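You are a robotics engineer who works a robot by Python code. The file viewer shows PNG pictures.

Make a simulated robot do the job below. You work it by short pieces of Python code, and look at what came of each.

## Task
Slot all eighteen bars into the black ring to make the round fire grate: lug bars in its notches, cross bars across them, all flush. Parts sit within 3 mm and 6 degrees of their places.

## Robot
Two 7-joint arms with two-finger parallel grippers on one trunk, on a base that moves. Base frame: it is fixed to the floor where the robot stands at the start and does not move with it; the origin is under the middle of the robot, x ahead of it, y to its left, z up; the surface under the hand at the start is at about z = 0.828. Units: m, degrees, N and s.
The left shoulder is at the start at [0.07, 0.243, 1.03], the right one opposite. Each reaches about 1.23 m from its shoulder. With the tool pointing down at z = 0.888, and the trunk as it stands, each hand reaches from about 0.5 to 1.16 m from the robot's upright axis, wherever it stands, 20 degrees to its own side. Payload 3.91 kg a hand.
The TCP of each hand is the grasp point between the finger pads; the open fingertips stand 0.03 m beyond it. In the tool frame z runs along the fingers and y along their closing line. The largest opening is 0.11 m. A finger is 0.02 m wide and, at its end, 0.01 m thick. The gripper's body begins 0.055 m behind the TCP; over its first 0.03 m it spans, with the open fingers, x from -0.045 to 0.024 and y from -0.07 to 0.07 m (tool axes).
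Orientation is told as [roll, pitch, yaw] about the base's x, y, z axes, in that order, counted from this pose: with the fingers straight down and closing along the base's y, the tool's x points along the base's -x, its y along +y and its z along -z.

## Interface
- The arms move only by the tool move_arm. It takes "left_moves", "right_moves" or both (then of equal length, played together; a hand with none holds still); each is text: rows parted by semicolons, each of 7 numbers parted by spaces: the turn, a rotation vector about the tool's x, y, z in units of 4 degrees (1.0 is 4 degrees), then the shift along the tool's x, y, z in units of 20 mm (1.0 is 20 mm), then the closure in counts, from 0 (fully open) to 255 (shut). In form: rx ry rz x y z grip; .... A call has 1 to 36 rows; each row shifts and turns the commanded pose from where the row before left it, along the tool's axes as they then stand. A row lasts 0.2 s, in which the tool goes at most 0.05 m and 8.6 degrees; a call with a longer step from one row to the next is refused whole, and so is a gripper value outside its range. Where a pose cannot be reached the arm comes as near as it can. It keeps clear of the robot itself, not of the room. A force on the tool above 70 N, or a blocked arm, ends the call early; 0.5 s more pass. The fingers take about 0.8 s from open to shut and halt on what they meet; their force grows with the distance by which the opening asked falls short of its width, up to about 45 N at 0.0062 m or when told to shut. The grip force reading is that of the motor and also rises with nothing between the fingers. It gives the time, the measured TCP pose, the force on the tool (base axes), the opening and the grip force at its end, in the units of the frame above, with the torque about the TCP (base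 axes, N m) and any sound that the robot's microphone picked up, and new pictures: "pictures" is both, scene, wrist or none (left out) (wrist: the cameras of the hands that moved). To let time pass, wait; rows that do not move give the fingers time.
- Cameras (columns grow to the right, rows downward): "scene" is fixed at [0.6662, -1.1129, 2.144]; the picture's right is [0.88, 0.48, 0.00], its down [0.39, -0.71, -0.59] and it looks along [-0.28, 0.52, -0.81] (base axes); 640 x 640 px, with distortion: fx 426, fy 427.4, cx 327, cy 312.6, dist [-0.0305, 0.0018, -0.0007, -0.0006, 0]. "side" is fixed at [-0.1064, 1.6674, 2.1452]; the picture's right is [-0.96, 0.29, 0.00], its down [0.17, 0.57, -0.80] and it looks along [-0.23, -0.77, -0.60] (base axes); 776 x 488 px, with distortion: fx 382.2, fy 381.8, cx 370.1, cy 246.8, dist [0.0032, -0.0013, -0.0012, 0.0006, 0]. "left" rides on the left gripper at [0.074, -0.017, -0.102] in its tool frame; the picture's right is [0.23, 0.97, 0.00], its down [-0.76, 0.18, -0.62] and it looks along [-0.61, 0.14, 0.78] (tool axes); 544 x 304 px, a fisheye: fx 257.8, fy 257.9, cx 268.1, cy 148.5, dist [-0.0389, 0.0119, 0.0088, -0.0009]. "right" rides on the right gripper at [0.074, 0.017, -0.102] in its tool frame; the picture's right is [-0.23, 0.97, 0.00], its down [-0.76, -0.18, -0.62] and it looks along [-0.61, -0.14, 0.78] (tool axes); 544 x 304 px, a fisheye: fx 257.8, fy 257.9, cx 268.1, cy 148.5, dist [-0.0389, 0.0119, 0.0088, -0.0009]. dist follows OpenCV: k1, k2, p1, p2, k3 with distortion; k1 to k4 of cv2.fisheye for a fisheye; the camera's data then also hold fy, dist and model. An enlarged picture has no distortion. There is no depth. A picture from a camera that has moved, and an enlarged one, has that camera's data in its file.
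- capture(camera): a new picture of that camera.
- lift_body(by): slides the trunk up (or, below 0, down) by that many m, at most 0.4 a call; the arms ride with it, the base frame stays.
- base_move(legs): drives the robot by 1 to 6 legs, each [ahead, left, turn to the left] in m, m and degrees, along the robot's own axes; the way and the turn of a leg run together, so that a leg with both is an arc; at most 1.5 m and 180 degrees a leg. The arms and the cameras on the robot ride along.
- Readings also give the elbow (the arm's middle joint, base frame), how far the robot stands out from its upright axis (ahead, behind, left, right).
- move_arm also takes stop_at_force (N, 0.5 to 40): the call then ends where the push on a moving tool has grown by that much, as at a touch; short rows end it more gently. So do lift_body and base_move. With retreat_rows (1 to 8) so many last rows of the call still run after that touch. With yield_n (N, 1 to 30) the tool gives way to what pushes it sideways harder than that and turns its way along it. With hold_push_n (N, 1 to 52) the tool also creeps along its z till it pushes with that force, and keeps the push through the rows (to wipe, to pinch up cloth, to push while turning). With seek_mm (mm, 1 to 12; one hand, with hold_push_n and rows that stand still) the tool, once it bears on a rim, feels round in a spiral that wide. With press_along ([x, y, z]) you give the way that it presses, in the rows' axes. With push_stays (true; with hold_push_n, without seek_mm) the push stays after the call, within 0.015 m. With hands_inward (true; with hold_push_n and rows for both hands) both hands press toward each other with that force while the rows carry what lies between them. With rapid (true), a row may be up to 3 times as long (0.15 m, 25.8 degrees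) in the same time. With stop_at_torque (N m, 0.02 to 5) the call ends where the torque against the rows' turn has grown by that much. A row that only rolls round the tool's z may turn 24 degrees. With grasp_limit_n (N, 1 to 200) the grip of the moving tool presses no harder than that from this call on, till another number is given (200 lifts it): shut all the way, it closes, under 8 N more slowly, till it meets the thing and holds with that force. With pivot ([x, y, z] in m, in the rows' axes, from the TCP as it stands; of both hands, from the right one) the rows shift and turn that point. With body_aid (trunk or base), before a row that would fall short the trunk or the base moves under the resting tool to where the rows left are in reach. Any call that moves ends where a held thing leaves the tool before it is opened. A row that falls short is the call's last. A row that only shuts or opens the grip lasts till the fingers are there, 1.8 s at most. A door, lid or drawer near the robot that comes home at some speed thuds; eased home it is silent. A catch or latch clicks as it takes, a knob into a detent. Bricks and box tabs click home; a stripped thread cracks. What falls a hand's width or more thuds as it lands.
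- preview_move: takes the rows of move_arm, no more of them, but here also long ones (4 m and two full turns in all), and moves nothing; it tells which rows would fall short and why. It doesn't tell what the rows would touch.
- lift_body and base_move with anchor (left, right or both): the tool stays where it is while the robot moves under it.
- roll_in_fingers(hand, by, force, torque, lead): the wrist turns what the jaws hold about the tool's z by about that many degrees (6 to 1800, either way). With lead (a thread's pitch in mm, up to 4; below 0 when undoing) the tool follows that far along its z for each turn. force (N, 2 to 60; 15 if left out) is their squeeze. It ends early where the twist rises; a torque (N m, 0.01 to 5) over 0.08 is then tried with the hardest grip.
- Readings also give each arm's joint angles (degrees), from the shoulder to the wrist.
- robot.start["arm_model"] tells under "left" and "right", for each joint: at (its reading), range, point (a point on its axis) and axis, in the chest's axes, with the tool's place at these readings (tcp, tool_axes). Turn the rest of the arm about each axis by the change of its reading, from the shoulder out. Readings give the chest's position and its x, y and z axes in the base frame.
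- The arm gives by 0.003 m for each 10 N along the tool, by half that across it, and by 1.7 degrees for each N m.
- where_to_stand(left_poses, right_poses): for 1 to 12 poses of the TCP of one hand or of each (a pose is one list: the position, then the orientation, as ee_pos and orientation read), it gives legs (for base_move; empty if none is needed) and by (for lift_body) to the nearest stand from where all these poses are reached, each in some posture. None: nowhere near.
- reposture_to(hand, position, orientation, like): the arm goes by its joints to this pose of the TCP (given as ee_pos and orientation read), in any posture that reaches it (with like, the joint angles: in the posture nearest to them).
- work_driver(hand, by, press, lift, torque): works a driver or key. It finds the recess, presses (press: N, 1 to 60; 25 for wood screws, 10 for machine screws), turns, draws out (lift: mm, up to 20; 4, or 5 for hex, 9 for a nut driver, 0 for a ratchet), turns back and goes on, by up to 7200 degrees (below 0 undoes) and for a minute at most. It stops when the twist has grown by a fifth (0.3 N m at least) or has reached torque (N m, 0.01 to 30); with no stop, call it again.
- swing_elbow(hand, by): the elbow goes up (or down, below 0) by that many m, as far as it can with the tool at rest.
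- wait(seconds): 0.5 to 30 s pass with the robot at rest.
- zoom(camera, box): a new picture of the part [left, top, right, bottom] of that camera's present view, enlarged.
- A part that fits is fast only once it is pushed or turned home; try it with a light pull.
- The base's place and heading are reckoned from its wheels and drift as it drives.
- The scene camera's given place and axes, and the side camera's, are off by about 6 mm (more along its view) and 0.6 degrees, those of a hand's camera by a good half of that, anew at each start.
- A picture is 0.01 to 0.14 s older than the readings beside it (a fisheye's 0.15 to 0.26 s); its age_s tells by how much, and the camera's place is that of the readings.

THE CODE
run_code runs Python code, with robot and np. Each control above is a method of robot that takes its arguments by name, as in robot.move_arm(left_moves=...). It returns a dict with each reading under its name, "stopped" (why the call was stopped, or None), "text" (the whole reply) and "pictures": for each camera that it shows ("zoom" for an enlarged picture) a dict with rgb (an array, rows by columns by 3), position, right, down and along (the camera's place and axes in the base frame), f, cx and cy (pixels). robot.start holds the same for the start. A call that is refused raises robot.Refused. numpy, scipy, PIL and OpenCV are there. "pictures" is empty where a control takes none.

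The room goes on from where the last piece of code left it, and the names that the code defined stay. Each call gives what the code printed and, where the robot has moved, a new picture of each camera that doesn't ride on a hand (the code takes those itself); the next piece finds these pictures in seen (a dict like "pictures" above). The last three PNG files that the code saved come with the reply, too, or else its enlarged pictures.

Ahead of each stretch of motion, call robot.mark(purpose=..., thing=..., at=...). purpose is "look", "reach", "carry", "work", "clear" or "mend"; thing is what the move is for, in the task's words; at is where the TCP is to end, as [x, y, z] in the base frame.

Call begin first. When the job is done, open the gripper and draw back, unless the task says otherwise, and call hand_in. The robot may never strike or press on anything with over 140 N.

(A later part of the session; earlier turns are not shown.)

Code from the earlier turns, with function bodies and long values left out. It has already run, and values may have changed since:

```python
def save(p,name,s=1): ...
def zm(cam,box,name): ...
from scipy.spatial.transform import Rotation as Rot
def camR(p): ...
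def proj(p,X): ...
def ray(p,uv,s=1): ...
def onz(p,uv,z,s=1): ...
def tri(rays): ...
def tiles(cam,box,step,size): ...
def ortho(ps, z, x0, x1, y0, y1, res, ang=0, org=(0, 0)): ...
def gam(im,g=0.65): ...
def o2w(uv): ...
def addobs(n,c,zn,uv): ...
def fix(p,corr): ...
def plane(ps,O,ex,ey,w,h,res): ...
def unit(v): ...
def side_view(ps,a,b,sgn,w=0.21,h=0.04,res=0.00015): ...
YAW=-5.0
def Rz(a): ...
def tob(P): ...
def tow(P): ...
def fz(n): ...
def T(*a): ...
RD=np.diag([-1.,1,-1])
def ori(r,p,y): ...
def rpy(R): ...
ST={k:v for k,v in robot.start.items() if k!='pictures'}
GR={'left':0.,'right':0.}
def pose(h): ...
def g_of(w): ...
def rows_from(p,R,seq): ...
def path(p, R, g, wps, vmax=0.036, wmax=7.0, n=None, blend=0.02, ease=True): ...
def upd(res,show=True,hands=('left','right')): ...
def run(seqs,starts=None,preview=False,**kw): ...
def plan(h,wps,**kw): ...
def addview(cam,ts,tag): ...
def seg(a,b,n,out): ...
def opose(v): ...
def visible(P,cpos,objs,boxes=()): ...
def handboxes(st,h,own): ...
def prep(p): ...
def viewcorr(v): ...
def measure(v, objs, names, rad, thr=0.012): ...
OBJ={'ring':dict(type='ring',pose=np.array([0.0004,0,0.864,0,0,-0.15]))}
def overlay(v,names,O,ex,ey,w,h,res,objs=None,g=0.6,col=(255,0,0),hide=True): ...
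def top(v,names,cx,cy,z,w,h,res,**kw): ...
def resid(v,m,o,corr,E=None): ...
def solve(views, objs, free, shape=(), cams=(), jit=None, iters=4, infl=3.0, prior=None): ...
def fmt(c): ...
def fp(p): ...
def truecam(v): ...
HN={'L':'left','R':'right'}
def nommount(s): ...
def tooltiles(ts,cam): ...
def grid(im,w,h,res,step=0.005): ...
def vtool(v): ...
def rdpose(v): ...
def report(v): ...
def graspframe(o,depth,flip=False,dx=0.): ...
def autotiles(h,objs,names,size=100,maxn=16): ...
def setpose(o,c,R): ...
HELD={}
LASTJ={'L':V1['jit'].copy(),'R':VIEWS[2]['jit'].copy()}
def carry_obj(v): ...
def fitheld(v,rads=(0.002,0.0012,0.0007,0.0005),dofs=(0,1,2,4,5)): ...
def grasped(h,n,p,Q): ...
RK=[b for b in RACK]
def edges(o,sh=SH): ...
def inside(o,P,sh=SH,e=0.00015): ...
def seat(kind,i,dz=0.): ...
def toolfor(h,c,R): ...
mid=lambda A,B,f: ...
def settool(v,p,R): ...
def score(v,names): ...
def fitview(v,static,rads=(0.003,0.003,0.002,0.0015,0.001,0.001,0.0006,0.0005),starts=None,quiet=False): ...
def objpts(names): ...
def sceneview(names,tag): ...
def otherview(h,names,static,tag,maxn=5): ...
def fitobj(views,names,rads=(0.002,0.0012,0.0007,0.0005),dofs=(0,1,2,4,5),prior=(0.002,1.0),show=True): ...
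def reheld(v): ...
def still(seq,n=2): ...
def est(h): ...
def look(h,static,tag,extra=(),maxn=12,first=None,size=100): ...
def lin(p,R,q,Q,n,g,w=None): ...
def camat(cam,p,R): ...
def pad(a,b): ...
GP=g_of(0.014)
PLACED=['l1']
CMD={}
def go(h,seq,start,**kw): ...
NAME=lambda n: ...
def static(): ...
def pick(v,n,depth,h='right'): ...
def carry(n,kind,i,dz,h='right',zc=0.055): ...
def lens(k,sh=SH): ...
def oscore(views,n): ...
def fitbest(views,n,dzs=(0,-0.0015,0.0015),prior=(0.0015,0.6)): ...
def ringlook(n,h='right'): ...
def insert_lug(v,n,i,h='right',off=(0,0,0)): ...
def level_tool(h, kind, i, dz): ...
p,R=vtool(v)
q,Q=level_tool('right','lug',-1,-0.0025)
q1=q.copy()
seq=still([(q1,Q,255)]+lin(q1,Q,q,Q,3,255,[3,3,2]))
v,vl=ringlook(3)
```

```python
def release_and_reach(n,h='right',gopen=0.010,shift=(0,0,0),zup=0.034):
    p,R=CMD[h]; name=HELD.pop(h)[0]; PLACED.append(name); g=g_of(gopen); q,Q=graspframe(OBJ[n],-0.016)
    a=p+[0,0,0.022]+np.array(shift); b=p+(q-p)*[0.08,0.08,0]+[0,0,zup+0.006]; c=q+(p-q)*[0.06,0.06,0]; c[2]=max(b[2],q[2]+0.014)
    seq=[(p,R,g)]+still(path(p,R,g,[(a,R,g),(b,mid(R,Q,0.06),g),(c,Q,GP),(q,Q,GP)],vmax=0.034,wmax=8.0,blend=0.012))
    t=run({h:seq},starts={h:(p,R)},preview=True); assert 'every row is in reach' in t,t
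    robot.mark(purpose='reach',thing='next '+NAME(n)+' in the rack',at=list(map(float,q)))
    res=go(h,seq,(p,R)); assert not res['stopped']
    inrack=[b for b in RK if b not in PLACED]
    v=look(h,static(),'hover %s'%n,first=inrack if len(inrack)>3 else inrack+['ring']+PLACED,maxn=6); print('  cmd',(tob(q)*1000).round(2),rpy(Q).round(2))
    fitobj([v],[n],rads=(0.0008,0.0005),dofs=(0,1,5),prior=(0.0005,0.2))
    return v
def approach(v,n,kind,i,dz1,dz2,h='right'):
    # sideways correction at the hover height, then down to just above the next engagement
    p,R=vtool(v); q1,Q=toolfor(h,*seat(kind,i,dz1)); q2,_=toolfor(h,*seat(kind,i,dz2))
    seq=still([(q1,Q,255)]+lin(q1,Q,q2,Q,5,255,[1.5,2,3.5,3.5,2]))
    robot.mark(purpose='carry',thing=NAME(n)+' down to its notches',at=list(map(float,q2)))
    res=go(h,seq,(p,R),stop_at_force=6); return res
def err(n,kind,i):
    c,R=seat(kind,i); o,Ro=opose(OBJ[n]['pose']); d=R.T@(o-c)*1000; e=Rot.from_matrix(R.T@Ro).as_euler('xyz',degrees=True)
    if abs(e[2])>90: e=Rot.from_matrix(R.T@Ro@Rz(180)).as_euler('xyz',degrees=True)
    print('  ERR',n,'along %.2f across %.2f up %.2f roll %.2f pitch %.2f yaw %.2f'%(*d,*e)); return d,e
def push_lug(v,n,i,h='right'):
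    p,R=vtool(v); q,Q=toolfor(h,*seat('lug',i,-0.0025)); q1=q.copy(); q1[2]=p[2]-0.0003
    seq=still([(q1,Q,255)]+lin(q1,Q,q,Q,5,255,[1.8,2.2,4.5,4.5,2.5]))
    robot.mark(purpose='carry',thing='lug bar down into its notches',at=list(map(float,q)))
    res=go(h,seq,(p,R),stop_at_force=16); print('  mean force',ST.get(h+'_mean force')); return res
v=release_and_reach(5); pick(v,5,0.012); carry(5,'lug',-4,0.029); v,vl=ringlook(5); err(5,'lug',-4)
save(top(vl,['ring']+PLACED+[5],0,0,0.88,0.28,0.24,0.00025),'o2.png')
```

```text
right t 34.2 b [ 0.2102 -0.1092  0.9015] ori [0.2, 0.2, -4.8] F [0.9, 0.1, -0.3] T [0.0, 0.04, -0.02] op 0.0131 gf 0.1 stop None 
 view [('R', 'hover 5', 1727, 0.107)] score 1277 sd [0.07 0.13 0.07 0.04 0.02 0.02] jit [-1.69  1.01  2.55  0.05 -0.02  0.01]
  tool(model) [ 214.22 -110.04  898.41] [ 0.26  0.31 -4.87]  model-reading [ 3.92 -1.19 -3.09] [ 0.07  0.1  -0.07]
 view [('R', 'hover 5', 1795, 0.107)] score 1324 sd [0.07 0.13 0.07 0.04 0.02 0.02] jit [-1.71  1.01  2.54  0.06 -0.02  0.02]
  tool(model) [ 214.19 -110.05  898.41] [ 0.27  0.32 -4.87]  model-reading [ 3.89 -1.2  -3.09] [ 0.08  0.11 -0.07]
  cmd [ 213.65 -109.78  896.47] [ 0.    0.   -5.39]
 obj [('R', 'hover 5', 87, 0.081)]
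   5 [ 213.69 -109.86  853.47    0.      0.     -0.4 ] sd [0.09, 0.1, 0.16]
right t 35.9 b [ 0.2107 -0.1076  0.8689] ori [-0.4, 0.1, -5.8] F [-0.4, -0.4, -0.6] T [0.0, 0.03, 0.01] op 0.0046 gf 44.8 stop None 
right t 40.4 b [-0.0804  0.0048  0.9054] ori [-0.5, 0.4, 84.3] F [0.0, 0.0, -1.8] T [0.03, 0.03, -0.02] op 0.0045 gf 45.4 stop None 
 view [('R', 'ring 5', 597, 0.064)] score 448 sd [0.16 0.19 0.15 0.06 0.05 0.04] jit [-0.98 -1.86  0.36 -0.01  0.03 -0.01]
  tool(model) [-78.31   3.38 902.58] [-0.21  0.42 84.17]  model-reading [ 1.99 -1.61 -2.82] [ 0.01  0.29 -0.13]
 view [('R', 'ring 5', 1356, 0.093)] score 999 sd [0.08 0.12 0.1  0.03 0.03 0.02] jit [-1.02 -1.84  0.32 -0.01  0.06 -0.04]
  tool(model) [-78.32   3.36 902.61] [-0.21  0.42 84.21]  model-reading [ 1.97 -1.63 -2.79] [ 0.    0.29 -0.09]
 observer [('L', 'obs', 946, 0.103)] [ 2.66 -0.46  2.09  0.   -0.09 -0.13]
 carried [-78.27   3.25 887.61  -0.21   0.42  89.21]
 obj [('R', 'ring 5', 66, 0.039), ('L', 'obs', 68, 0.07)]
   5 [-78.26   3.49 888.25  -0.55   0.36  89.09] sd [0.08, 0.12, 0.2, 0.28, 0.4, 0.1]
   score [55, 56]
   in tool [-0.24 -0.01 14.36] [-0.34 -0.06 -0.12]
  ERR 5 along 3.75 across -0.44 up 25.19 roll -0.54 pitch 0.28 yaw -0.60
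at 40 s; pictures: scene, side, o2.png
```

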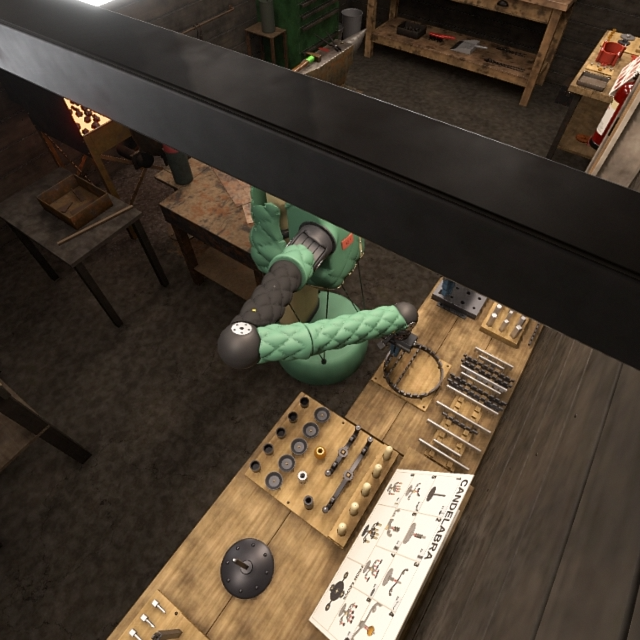

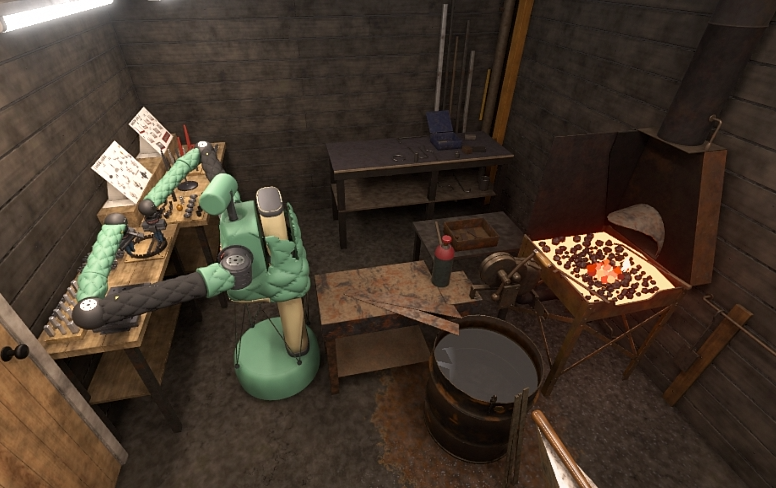

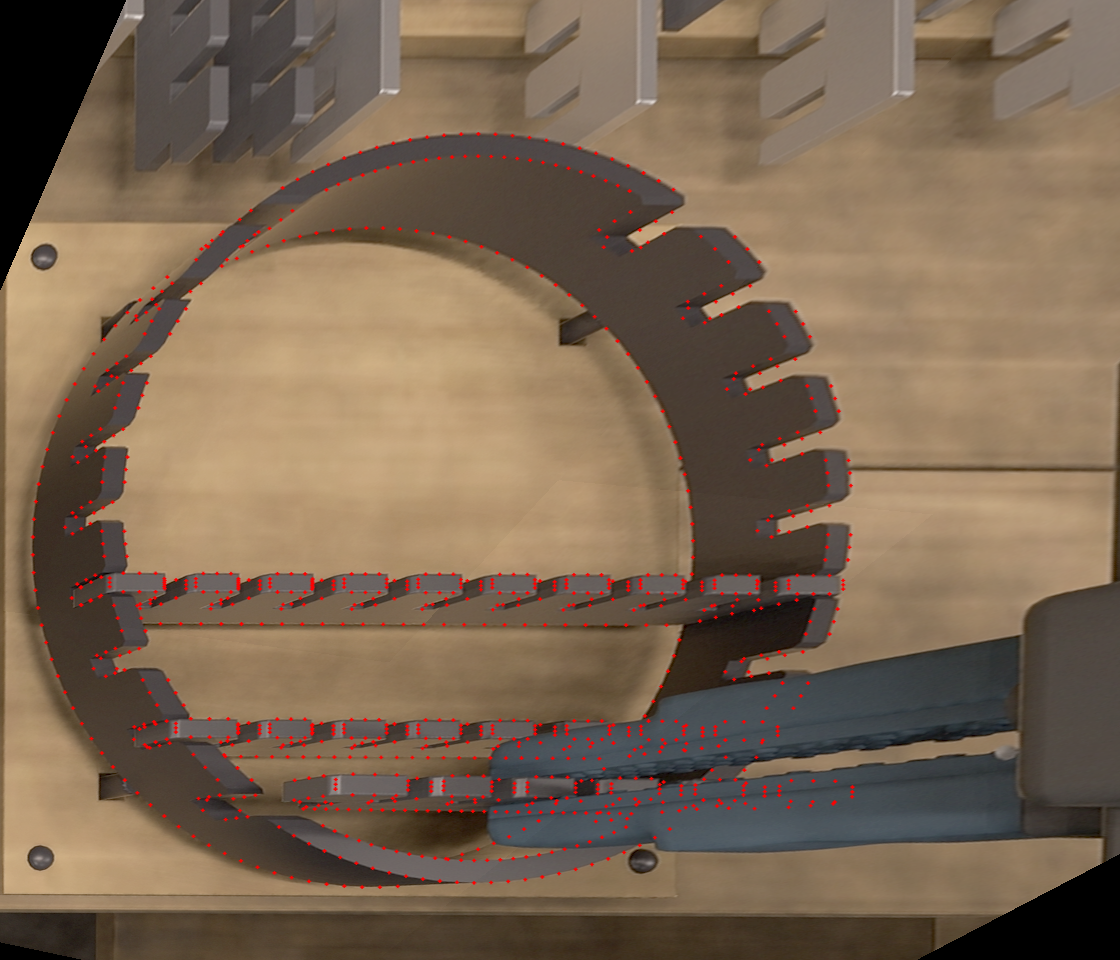

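```python
p,R=vtool(v)
CUM={'right':(p.copy(),ori(-0.15,-0.49,84.44))}
EC={}; ELOG=[]; EL={}
def sete(v,key=None):
    h=HN[v['cam']]; p,R=vtool(v); c,C=CUM[h]; e=np.r_[p-c,Rot.from_matrix(R@C.T).as_rotvec()]; EC[h]=e; ELOG.append((key,tob(p),e.copy()))
    if key: EL.setdefault(key,[]).append(e.copy())
    print('  e[%s]'%key,fmt(np.r_[e[:3]@Rz(YAW),e[3:]@Rz(YAW)])); 
def cur(h):
    c,C=CUM[h]; e=EC[h]; return c+e[:3],Rot.from_rotvec(e[3:]).as_matrix()@C
def tocmd(h,seq,egoal):
    e0=EC[h]; e1=e0 if egoal is None else egoal; P=np.array([cur(h)[0]]+[s[0] for s in seq]); d=np.cumsum(np.linalg.norm(np.diff(P,axis=0)[:,:2],axis=1)); f=d/max(d[-1],1e-9) if egoal is not None else d*0
    out=[]
    for (q,Q,g),a in zip(seq,f):
        e=e0+(e1-e0)*a; out.append((q-e[:3],Rot.from_rotvec(-e[3:]).as_matrix()@Q,g))
    return out,e1
def go(h,seq,egoal=None,check=False,**kw):
    cs,e1=tocmd(h,seq,egoal)
    if check:
        t=run({h:cs},starts={h:CUM[h]},preview=True); assert 'every row is in reach' in t,t
    c0=CUM[h]; res=run({h:cs},starts={h:c0},**kw); EC[h]=e1; CUM[h]=(cs[-1][0],cs[-1][1])
    if res['stopped']:
        import re
        print(res['stopped']); k=int(re.search(r'row (\d+)',res['stopped']).group(1)); pe,_=est(h); pts=[c0[0]]+[s[0] for s in cs]
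        t=pe-e1[:3]; best=None
        for j in range(max(0,k-4),min(k,len(cs))):
            a,b=pts[j],pts[j+1]; u=np.clip((t-a)@(b-a)/max((b-a)@(b-a),1e-12),0,1); x=a+(b-a)*u
            if best is None or np.linalg.norm(x-t)<best[0]: best=(np.linalg.norm(x-t),x,cs[j][1])
        CUM[h]=(best[1],best[2])
    return res
def approach(n,kind,i,dz1,dz2,h='right'):
    p,R=cur(h); q1,Q=toolfor(h,*seat(kind,i,dz1)); q2,_=toolfor(h,*seat(kind,i,dz2))
    lead=lin(p,R,q1,Q,2 if np.linalg.norm((q1-p)[:2])>0.002 else 1,255)
    seq=still(lead+lin(q1,Q,q2,Q,5,255,[1.5,2,3.5,3.5,2]))
    robot.mark(purpose='carry',thing=NAME(n)+' down to its notches',at=list(map(float,q2)))
    return go(h,seq,stop_at_force=6)
def push_lug(n,i,h='right'):
    p,R=cur(h); q,Q=toolfor(h,*seat('lug',i,-0.0025)); q1=q.copy(); q1[2]=p[2]-0.0003
    seq=still([(q1,Q,255)]+lin(q1,Q,q,Q,5,255,[1.8,2.2,4.5,4.5,2.5]))
    robot.mark(purpose='carry',thing='lug bar down into its notches',at=list(map(float,q)))
    res=go(h,seq,stop_at_force=16); print('  mean force',ST.get(h+'_mean force')); return res
sete(v,'lughover')
res=approach(5,'lug',-4,0.026,0.0138)
v,vl=ringlook(5); err(5,'lug',-4); sete(v,'luglow')
save(top(vl,['ring']+PLACED+[5],0,0,0.87,0.28,0.24,0.00025),'o2.png')
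```

```text
e[lughover] [ 0.    0.    0.   -0.92 -0.05 -0.23]
right t 42.3 b [-0.0811 -0.0007  0.8941] ori [0.5, 0.1, 85.2] F [-0.2, -0.5, -1.7] T [0.03, 0.04, -0.01] op 0.0045 gf 45.5 stop None 
 view [('R', 'ring 5', 538, 0.067)] score 397 sd [0.16 0.2  0.16 0.07 0.06 0.05] jit [-0.17 -1.16 -0.07  0.18  0.07  0.04]
  tool(model) [-77.88  -1.2  891.83] [ 0.61  0.15 85.22]  model-reading [ 3.21 -0.8  -2.27] [-0.04  0.11  0.02]
 view [('R', 'ring 5', 1087, 0.086)] score 806 sd [0.09 0.12 0.12 0.04 0.03 0.02] jit [-0.15 -1.22 -0.06  0.17  0.07  0.  ]
  tool(model) [-77.9   -1.22 891.79] [ 0.59  0.14 85.25]  model-reading [ 3.19 -0.82 -2.31] [-0.03  0.09  0.04]
 observer [('L', 'obs', 911, 0.105)] [ 2.67 -0.58  2.28 -0.01 -0.07 -0.11]
 carried [-78.04  -1.02 877.43   0.25   0.08  90.13]
 obj [('R', 'ring 5', 72, 0.042), ('L', 'obs', 65, 0.053)]
   5 [-78.01  -1.   877.31   0.27   0.07  90.12] sd [0.08, 0.12, 0.19, 0.28, 0.4, 0.1]
   score [63, 50]
   in tool [-0.26 -0.04 14.49] [-0.32 -0.07 -0.13]
  ERR 5 along -0.72 across -0.70 up 14.24 roll 0.28 pitch -0.01 yaw 0.43
  e[luglow] [ 0.74 -0.75  0.57 -0.92  0.21  0.21]
at 42 s; pictures: scene, side, o2.png
```

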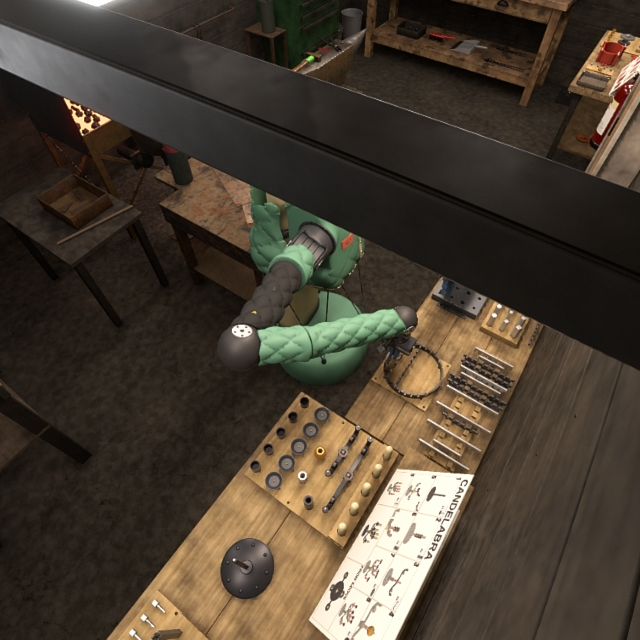

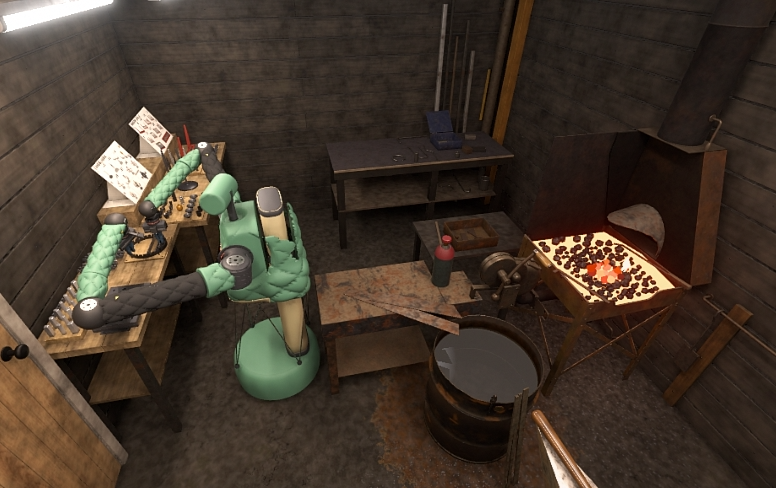

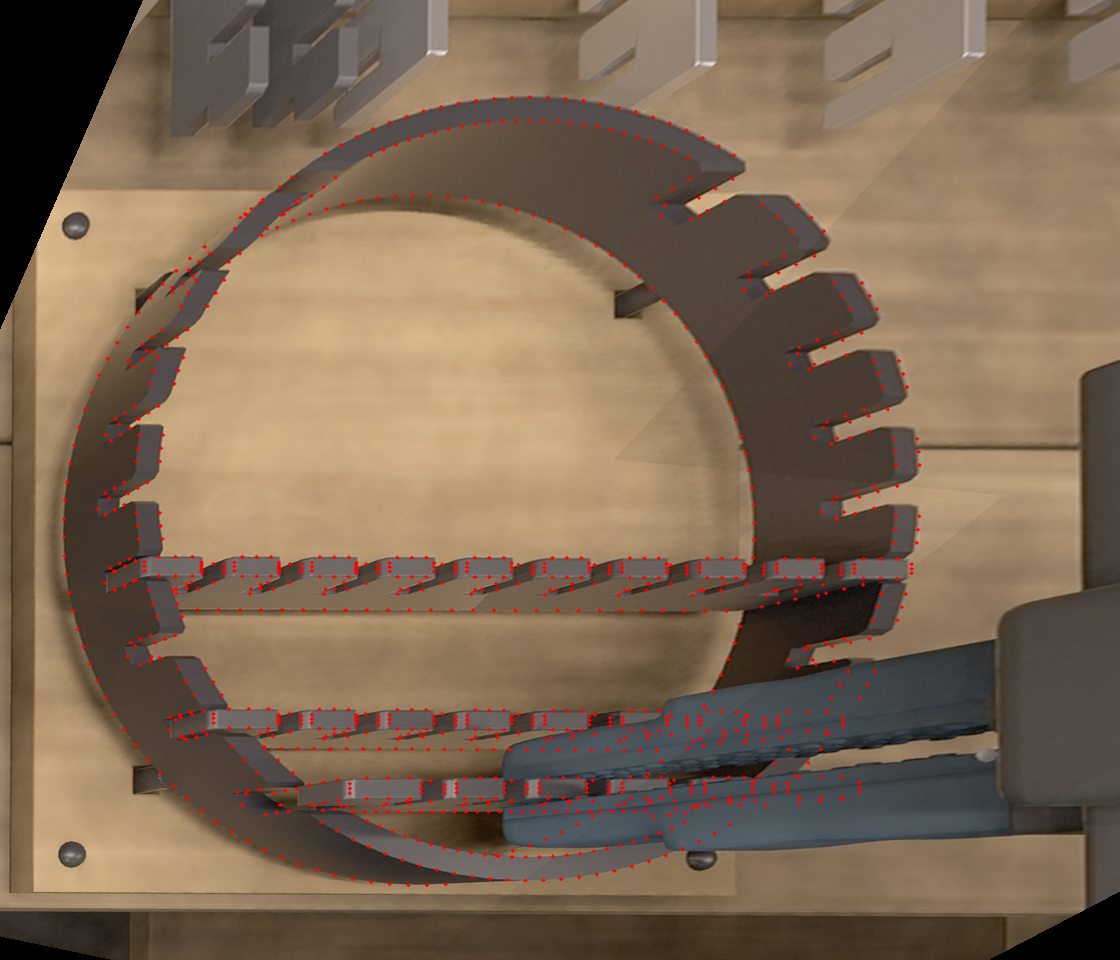

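```python
def blend_e(h,ref,w=0.35):
    EC[h]=EC[h]*(1-w)+np.array(ref)*w
blend_e('right',EL['lughover'][-1])
res=push_lug(5,-4)
v,vl=ringlook(5); err(5,'lug',-4)
p,R=vtool(v); q,Q=cur('right'); print('true-cmd',((p-q)@Rz(YAW)*1000).round(2),np.degrees(Rot.from_matrix(R@Q.T).as_rotvec()).round(2))
save(top(vl,['ring']+PLACED+[5],0,0,0.863,0.28,0.24,0.00025),'o2.png')
```

```text
right t 44.1 b [-0.0802  0.0003  0.8794] ori [0.1, 0.4, 84.9] F [1.5, 2.3, 6.5] T [-0.28, -0.01, 0.03] op 0.0045 gf 44.9 stop None 
  mean force [1.0, 1.31, 4.8]
 view [('R', 'ring 5', 498, 0.064)] score 370 sd [0.14 0.18 0.16 0.07 0.06 0.05] jit [-0.19 -1.34  0.41  0.06  0.1   0.  ]
  tool(model) [-78.76  -1.03 877.58] [ 0.22  0.29 84.82]  model-reading [ 1.35 -1.46 -1.82] [ 0.11  0.11 -0.08]
 view [('R', 'ring 5', 1102, 0.088)] score 809 sd [0.09 0.1  0.11 0.04 0.03 0.02] jit [-0.22 -1.39  0.37  0.05  0.12 -0.02]
  tool(model) [-78.77  -1.05 877.6 ] [ 0.21  0.28 84.85]  model-reading [ 1.34 -1.48 -1.8 ] [ 0.13  0.1  -0.05]
 observer [('L', 'obs', 827, 0.097)] [ 2.37 -0.76  1.78 -0.07 -0.07 -0.09]
 carried [-78.79  -0.87 863.11  -0.11   0.2   89.72]
 obj [('R', 'ring 5', 68, 0.052), ('L', 'obs', 54, 0.102)]
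   5 [-78.78  -0.85 863.05  -0.09   0.15  89.66] sd [0.08, 0.12, 0.2, 0.33, 0.4, 0.11]
   score [56, 38]
   in tool [-0.27 -0.05 14.56] [-0.3  -0.13 -0.18]
  ERR 5 along -0.56 across 0.06 up -0.02 roll -0.08 pitch 0.07 yaw -0.03
true-cmd [-0.1  -0.54  2.55] [-0.13 -0.08  0.03]
at 44 s; pictures: scene, side, o2.png
```

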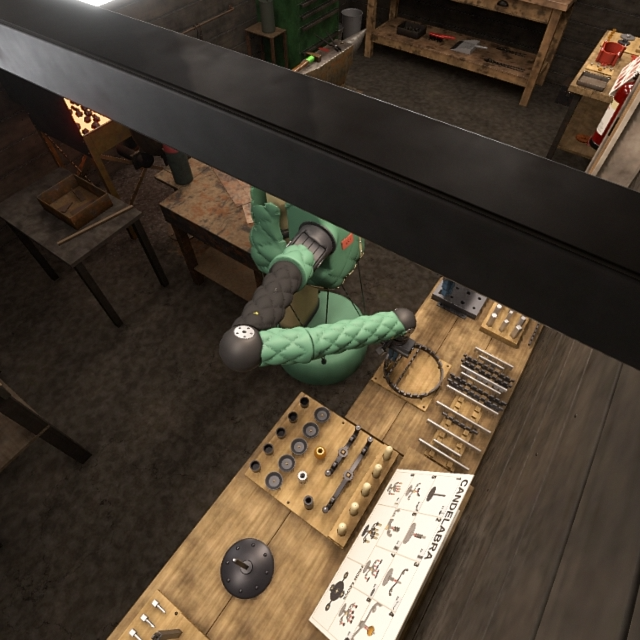

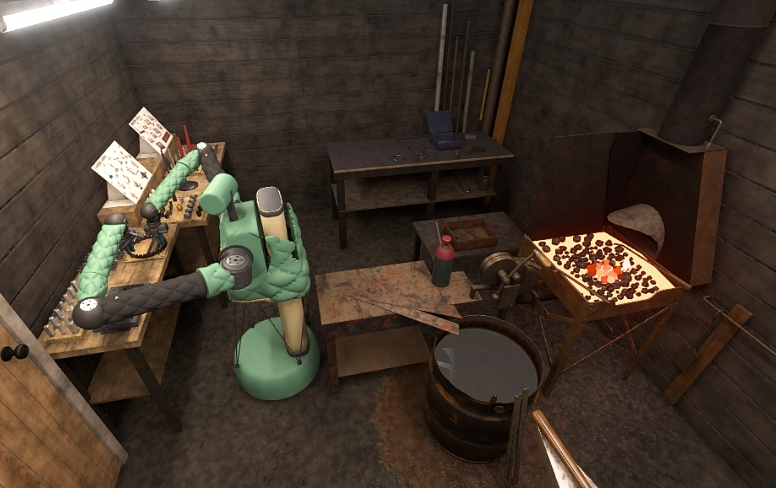

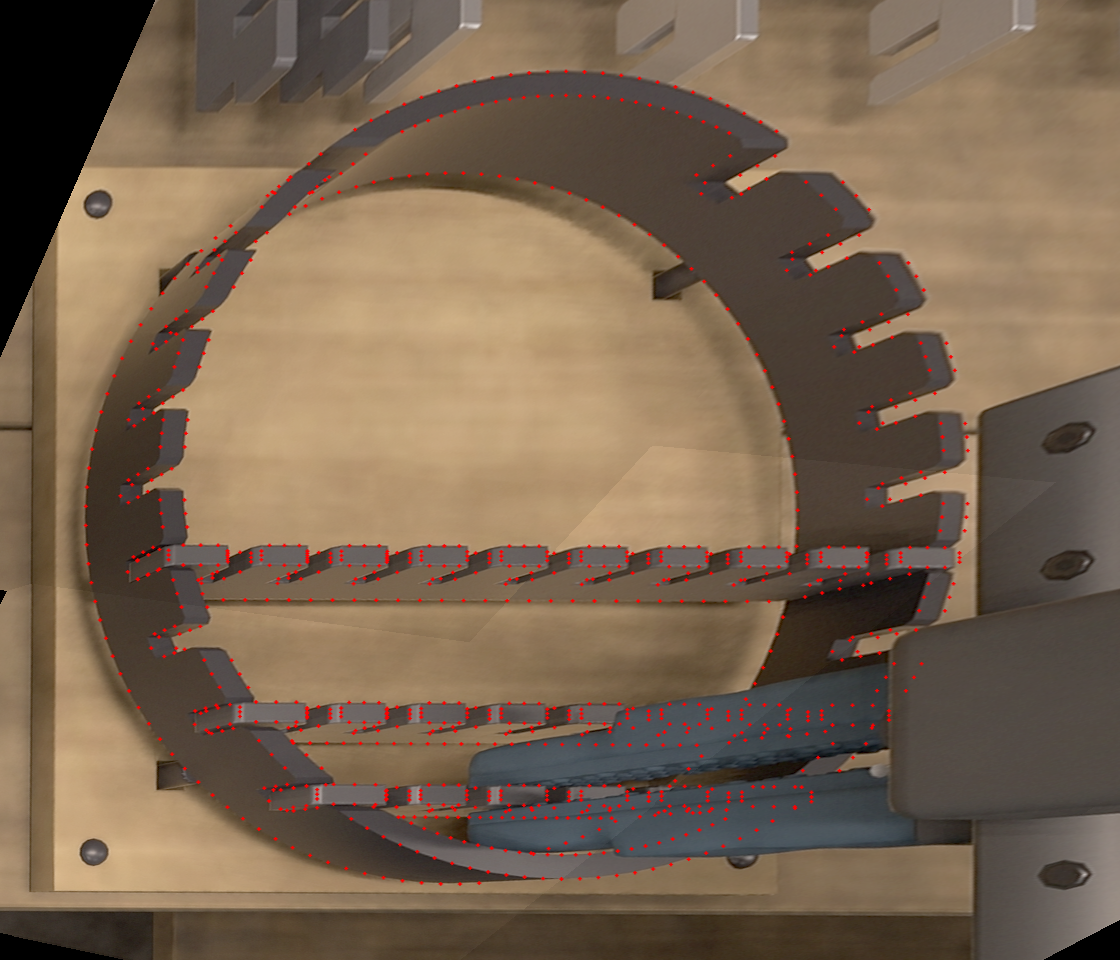

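```python
def eb(*a): a=np.array(a,float); return np.r_[Rz(YAW)@a[:3]/1000,Rz(YAW)@np.radians(a[3:])]
EL['rack']=[eb(0,-2.35,1.2,0.14,0.57,0.25)]
def emean(key,n=3): return np.mean(EL[key][-n:],axis=0)
def release_and_reach(n,h='right',gopen=0.010,zup=0.040):
    p,R=cur(h); name=HELD.pop(h)[0]; PLACED.append(name); g=g_of(gopen); q,Q=graspframe(OBJ[n],-0.016)
    a=p+[0,0,0.024]; b=p+(q-p)*[0.08,0.08,0]+[0,0,zup]; c=q+(p-q)*[0.06,0.06,0]; c[2]=max(b[2],q[2]+0.014)
    seq=[(p,R,g)]+still(path(p,R,g,[(a,R,g),(b,mid(R,Q,0.06),g),(c,Q,GP),(q,Q,GP)],vmax=0.034,wmax=8.0,blend=0.012))
    robot.mark(purpose='reach',thing='next '+NAME(n)+' in the rack',at=list(map(float,q)))
    res=go(h,seq,emean('rack'),check=True); assert not res['stopped']
    return racklook(n)
def racklook(n,h='right'):
    inrack=[b for b in RK if b not in PLACED]
    v=look(h,static(),'hover %s'%n,first=inrack if len(inrack)>3 else inrack+['ring']+PLACED,maxn=6); sete(v,'rack')
    fitobj([v],[n],rads=(0.0008,0.0005),dofs=(0,1,5),prior=(0.0005,0.2))
    return v
def pick(n,depth,h='right'):
    p,R=cur(h); q,Q=graspframe(OBJ[n],depth); top_=q+[0,0,depth+0.005]
    seq=lin(p,R,top_,Q,2,GR[h],[0.45,0.55])+lin(top_,Q,q,Q,2,GR[h],[0.65,0.35])+[(q,Q,255)]
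    robot.mark(purpose='reach',thing=NAME(n)+' in the rack',at=list(map(float,q)))
    res=go(h,seq); assert not res['stopped'] and 0.003<ST[h+'_opening']<0.006,'grip?'
    grasped(h,n,q,Q)
def carry(n,kind,i,dz,key,h='right',zc=0.058):
    p,R=cur(h); q,Q=toolfor(h,*seat(kind,i,dz)); a=p+[0,0,0.03]; b=p+(q-p)*[0.1,0.1,0]+[0,0,zc]; c=q.copy(); c[2]=max(b[2],q[2]+0.016); c+=(p-q)*[0.02,0.02,0]
    seq=still(path(p,R,255,[(a,R,255),(b,mid(R,Q,0.06),255),(c,Q,255),(q,Q,255)],vmax=0.032,wmax=7.8,blend=0.010))
    robot.mark(purpose='carry',thing=NAME(n)+' to its place in the ring',at=list(map(float,q)))
    res=go(h,seq,emean(key),check=True); assert not res['stopped']
def lug_in(n,i):
    v,vl=ringlook(n); d,e=err(n,'lug',i); sete(v,'lughover'); assert abs(d[0])<5 and abs(d[1])<5 and d[2]>24.3
    blend_e('right',emean('lughover',4),0.25)
    res=approach(n,'lug',i,min(0.027,d[2]/1000),0.0138); assert not res['stopped']
    v,vl=ringlook(n); d,e=err(n,'lug',i); sete(v,'luglow'); assert abs(d[0])<1.5 and abs(d[1])<1.8 and abs(e[1])<1.5 and abs(e[2])<1
    blend_e('right',EL['lughover'][-1],0.25)
    res=push_lug(n,i)
    v,vl=ringlook(n); d,e=err(n,'lug',i)
    save(top(vl,['ring']+PLACED+[n],0,0,0.863,0.26,0.22,0.0003),'o2.png')
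    assert abs(d[2])<0.6 and abs(e[1])<0.5
    return v,vl
v=release_and_reach(6,gopen=0.0085); pick(6,0.012); carry(6,'lug',4,0.030,'lughover'); v,vl=lug_in(6,4)
```

```text
right t 49.2 b [ 0.2107 -0.0837  0.9006] ori [-1.2, -0.9, -5.6] F [0.0, -0.4, 0.4] T [-0.01, 0.0, 0.03] op 0.0129 gf 0.0 stop None 
 view [('R', 'hover 6', 1667, 0.087)] score 1247 sd [0.07 0.11 0.05 0.04 0.02 0.01] jit [-1.66 -0.02  1.78  0.08 -0.03 -0.08]
  tool(model) [213.02 -84.92 897.43] [-1.04 -0.91 -5.63]  model-reading [ 2.2  -1.46 -3.17] [ 0.16 -0.03 -0.03]
 view [('R', 'hover 6', 1709, 0.088)] score 1287 sd [0.07 0.11 0.05 0.04 0.02 0.01] jit [-1.67 -0.02  1.78  0.08 -0.03 -0.08]
  tool(model) [213.01 -84.92 897.43] [-1.04 -0.91 -5.63]  model-reading [ 2.2  -1.47 -3.17] [ 0.16 -0.03 -0.02]
  e[rack] [-0.73 -1.44  2.19 -0.9  -0.33 -0.04]
 obj [('R', 'hover 6', 79, 0.064)]
   6 [213.87 -85.85 853.43   0.     0.    -0.32] sd [0.09, 0.1, 0.16]
right t 51.9 b [ 0.2123 -0.0859  0.8717] ori [0.1, 0.4, -5.1] F [1.2, 1.5, -0.1] T [0.04, 0.03, -0.03] op 0.0045 gf 44.9 stop None 
right t 55.5 b [ 0.078  -0.0023  0.9118] ori [0.0, -0.1, 84.7] F [0.5, 0.0, -0.7] T [0.01, 0.0, -0.03] op 0.0045 gf 44.9 stop None 
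 view [('R', 'ring 6', 743, 0.109)] score 486 sd [0.24 0.32 0.23 0.08 0.07 0.07] jit [-0.69 -0.62  1.46  0.55  0.29 -0.05]
  tool(model) [ 82.19  -1.93 908.83] [ 0.49  0.13 84.86]  model-reading [ 4.21  0.02 -2.97] [-0.18  0.51  0.16]
 view [('R', 'ring 6', 764, 0.109)] score 500 sd [0.24 0.26 0.21 0.08 0.07 0.06] jit [-0.68 -0.97  1.35  0.48  0.26  0.03]
  tool(model) [ 82.18  -2.16 908.78] [ 0.5   0.06 84.78]  model-reading [ 4.18 -0.22 -3.02] [-0.11  0.51  0.08]
 observer [('L', 'obs', 1091, 0.108)] [ 3.35  0.68  2.81  0.09 -0.19 -0.03]
 carried [ 82.05  -2.18 893.78   0.5    0.06  89.78]
 obj [('R', 'ring 6', 63, 0.055), ('L', 'obs', 79, 0.18)]
   6 [ 81.89  -3.39 894.4    0.63   0.12  89.71] sd [0.1, 0.12, 0.17, 0.36, 0.36, 0.15]
   score [51, 51]
   in tool [ 1.21  0.16 14.38] [ 0.13  0.06 -0.07]
  ERR 6 along -2.27 across -0.62 up 31.31 roll 0.64 pitch 0.04 yaw 0.02
  e[lughover] [ 0.9  -1.07  0.68 -0.89  0.46 -0.14]
right t 57.6 b [0.0778 0.0011 0.894 ] ori [-0.5, -0.2, 84.7] F [0.6, 0.4, -0.8] T [-0.01, -0.02, 0.0] op 0.0045 gf 44.9 stop None 
 view [('R', 'ring 6', 802, 0.11)] score 533 sd [0.2  0.29 0.21 0.08 0.07 0.07] jit [-0.72 -0.88  0.85  0.48  0.25  0.04]
  tool(model) [ 81.5    0.28 891.61] [-0.07  0.21 84.79]  model-reading [ 3.62 -1.12 -2.39] [-0.37  0.47  0.09]
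 view [('R', 'ring 6', 813, 0.107)] score 543 sd [0.2  0.24 0.19 0.08 0.07 0.06] jit [-0.73 -0.99  0.85  0.46  0.25  0.07]
  tool(model) [ 81.5    0.23 891.57] [-0.06  0.19 84.78]  model-reading [ 3.61 -1.18 -2.43] [-0.35  0.48  0.08]
 observer [('L', 'obs', 1077, 0.104)] [ 3.34  0.56  2.44  0.07 -0.21 -0.03]
 carried [ 81.35  -1.03 877.2    0.07   0.25  89.7 ]
 obj [('R', 'ring 6', 64, 0.033), ('L', 'obs', 78, 0.113)]
   6 [ 81.4   -0.88 877.03  -0.18  -0.29  89.71] sd [0.11, 0.11, 0.15, 0.31, 0.34, 0.16]
   score [53, 54]
   in tool [ 1.05  0.11 14.55] [-0.12 -0.48 -0.07]
  ERR 6 along 0.26 across -0.11 up 13.93 roll -0.17 pitch -0.37 yaw 0.02
  e[luglow] [ 0.88 -0.79  0.9  -1.07  0.48 -0.14]
right t 59.4 b [0.078  0.0012 0.8811] ori [-0.3, 0.5, 84.8] F [-2.1, 0.3, 6.7] T [0.01, 0.08, 0.01] op 0.0045 gf 45.2 stop None 
  mean force [-1.35, -0.53, 6.2]
 view [('R', 'ring 6', 781, 0.1)] score 538 sd [0.19 0.26 0.2  0.08 0.07 0.07] jit [-1.41 -2.11  1.31  0.39  0.17 -0.13]
  tool(model) [ 81.12  -0.4  878.19] [ 0.09  0.8  84.95]  model-reading [ 2.98 -1.87 -2.91] [-0.27  0.42  0.14]
 view [('R', 'ring 6', 786, 0.104)] score 540 sd [0.19 0.25 0.2  0.08 0.07 0.06] jit [-1.39 -2.2   1.27  0.37  0.15 -0.11]
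  tool(model) [ 81.12  -0.46 878.19] [ 0.09  0.79 84.92]  model-reading [ 2.97 -1.93 -2.91] [-0.25  0.42  0.12]
 observer [('L', 'obs', 1097, 0.113)] [ 3.04  0.14  2.17  0.04 -0.2  -0.06]
 carried [ 80.98  -1.72 863.66  -0.03   0.31  89.86]
 obj [('R', 'ring 6', 67, 0.055), ('L', 'obs', 72, 0.096)]
   6 [ 80.93  -1.71 863.35  -0.04  -0.02  90.09] sd [0.1, 0.11, 0.16, 0.32, 0.37, 0.15]
   score [56, 56]
   in tool [ 1.04  0.16 14.85] [-0.13 -0.8   0.17]
  ERR 6 along -0.56 across 0.35 up 0.26 roll -0.03 pitch -0.10 yaw 0.40
at 59 s; pictures: scene, side, o2.png
```

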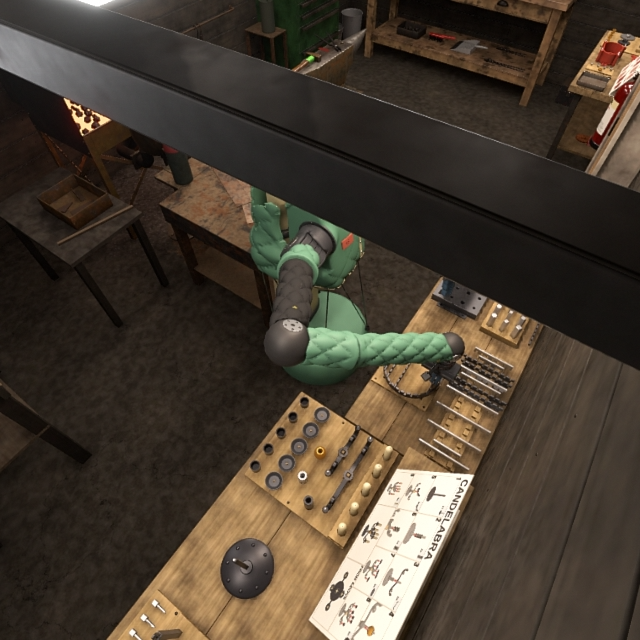

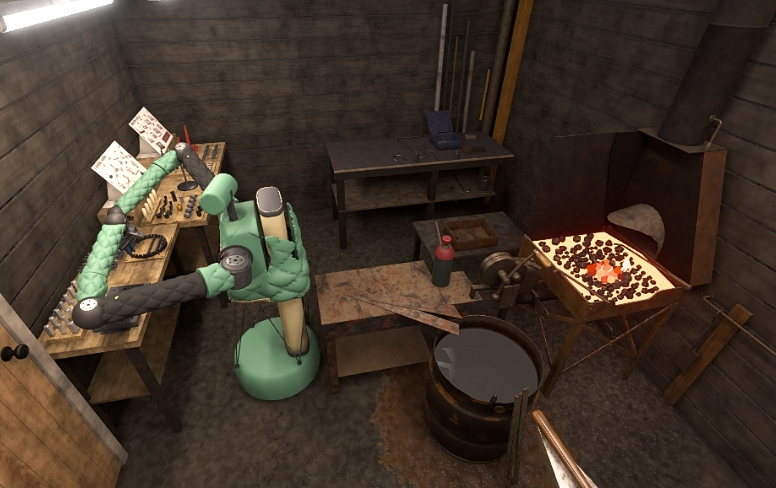

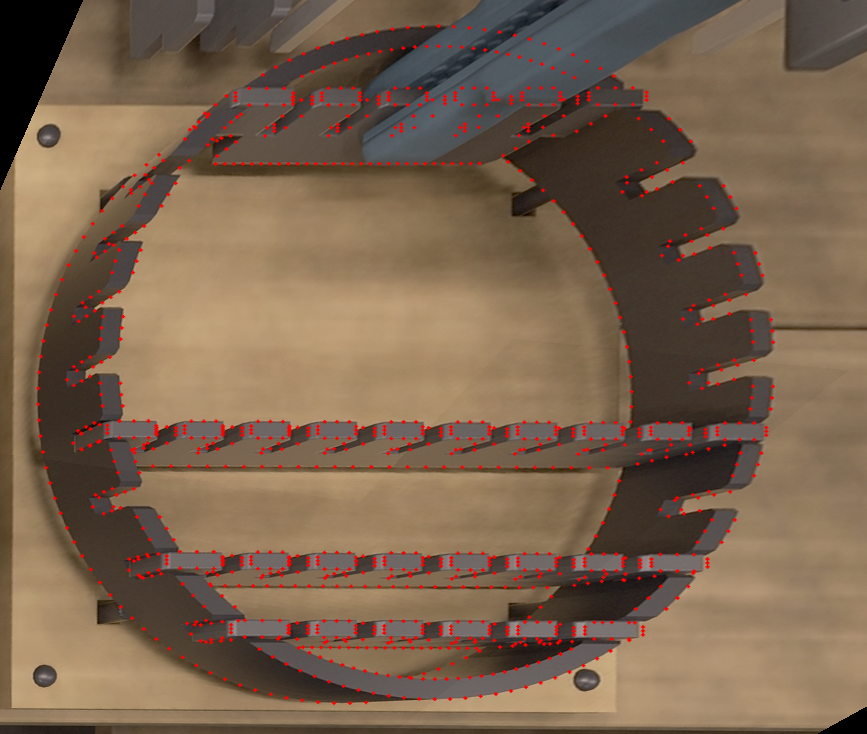

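```python
A=Rot.from_rotvec(eb(0,0,0,-0.91,-0.05,-0.05)[3:]).as_matrix(); p00=tow(ELOG[0][1])
def ree(ptrue,e):
    c=ptrue-e[:3]; c2=p00+A@(c-p00); return np.r_[ptrue-c2,Rot.from_matrix(Rot.from_rotvec(e[3:]).as_matrix()@A.T).as_rotvec()]
pc,Rc=cur('right'); EC['right']=ree(pc,EC['right']); CUM['right']=(p00+A@(CUM['right'][0]-p00),A@CUM['right'][1])
ELOG=[(k,pb,ree(tow(pb),e)) for k,pb,e in ELOG]; EL={}
for k,pb,e in ELOG: EL.setdefault(k,[]).append(e); print(k,pb,fmt(np.r_[e[:3]@Rz(YAW),e[3:]@Rz(YAW)]))
SLOT={'l1':('lug',-3),3:('lug',-1),5:('lug',-4),6:('lug',4)}
def survey(extra=(),show=True):
    nat,ts=autotiles('left',OBJ,['ring']+PLACED,size=90,maxn=4); wl=dict(cam='L',tiles=ts,tag='survey',st=dict(ST),jit=LASTJ['L'].copy(),nat=nat)
    ws=sceneview(['ring'],'survey'); views=[wl,ws]+list(extra)
    for rad in (0.0012,0.0007,0.0005):
        for w in views: w['M']=measure(w,OBJ,static(),rad)
        stats,sd=solve(views,OBJ,{n:list(range(6)) for n in PLACED},jit=(0.004,0.6),iters=2,prior=(0.0006,0.4))
    LASTJ['L']=wl['jit'].copy(); print(' survey',stats)
    if show:
        for n in PLACED: err(n,*SLOT[n])
    return wl,ws
v=release_and_reach(11,gopen=0.0085); wl,ws=survey()
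save(top(wl,['ring']+PLACED,0,0,0.863,0.23,0.22,0.0002),'o2.png')
```

```text
lughover [-0.0783  0.0034  0.9026] [ 0.    0.    0.   -0.01  0.   -0.18]
luglow [-0.0779 -0.0012  0.8918] [ 0.74 -0.57  0.51 -0.01  0.26  0.26]
rack [ 0.213  -0.0849  0.8974] [-0.66 -1.09  0.56  0.01 -0.28  0.02]
lughover [ 0.0822 -0.0022  0.9088] [ 0.91 -1.02  0.47  0.02  0.51 -0.09]
luglow [0.0815 0.0002 0.8916] [ 0.87 -0.46  0.72 -0.16  0.53 -0.09]
right t 64.5 b [0.2117 0.0356 0.8976] ori [0.1, 0.5, -4.9] F [0.7, -0.7, 0.2] T [-0.02, 0.0, 0.0] op 0.0135 gf 0.1 stop None 
 view [('R', 'hover 11', 1081, 0.105)] score 718 sd [0.08 0.19 0.06 0.06 0.02 0.02] jit [-1.7  -0.44  2.92  0.24  0.32  0.14]
  tool(model) [215.77  34.9  895.87] [ 0.54  0.53 -5.06]  model-reading [ 3.99 -1.04 -1.73] [ 0.44 -0.01 -0.17]
 view [('R', 'hover 11', 1080, 0.105)] score 717 sd [0.08 0.19 0.06 0.06 0.02 0.02] jit [-1.7  -0.43  2.92  0.24  0.32  0.14]
  tool(model) [215.78  34.9  895.87] [ 0.54  0.53 -5.06]  model-reading [ 4.   -1.04 -1.73] [ 0.44 -0.01 -0.17]
  e[rack] [ 0.58 -0.27  0.23  0.55  0.25  0.27]
 obj [('R', 'hover 11', 93, 0.145)]
   11 [214.42  34.35 853.19   0.     0.    -0.34] sd [0.08, 0.11, 0.16]
 survey [('L', 'survey', 1377, 0.083), ('S', 'survey', 870, 0.299)]
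  ERR l1 along 0.01 across -0.38 up 0.35 roll 0.40 pitch -0.15 yaw 0.17
  ERR 3 along -0.24 across 0.11 up 0.29 roll 0.34 pitch -0.08 yaw 0.14
  ERR 5 along -0.50 across -0.20 up 0.52 roll 0.82 pitch -0.22 yaw 0.32
  ERR 6 along -0.75 across 0.30 up 0.19 roll 0.54 pitch -0.06 yaw 0.20
at 64 s; pictures: scene, side, o2.png
```

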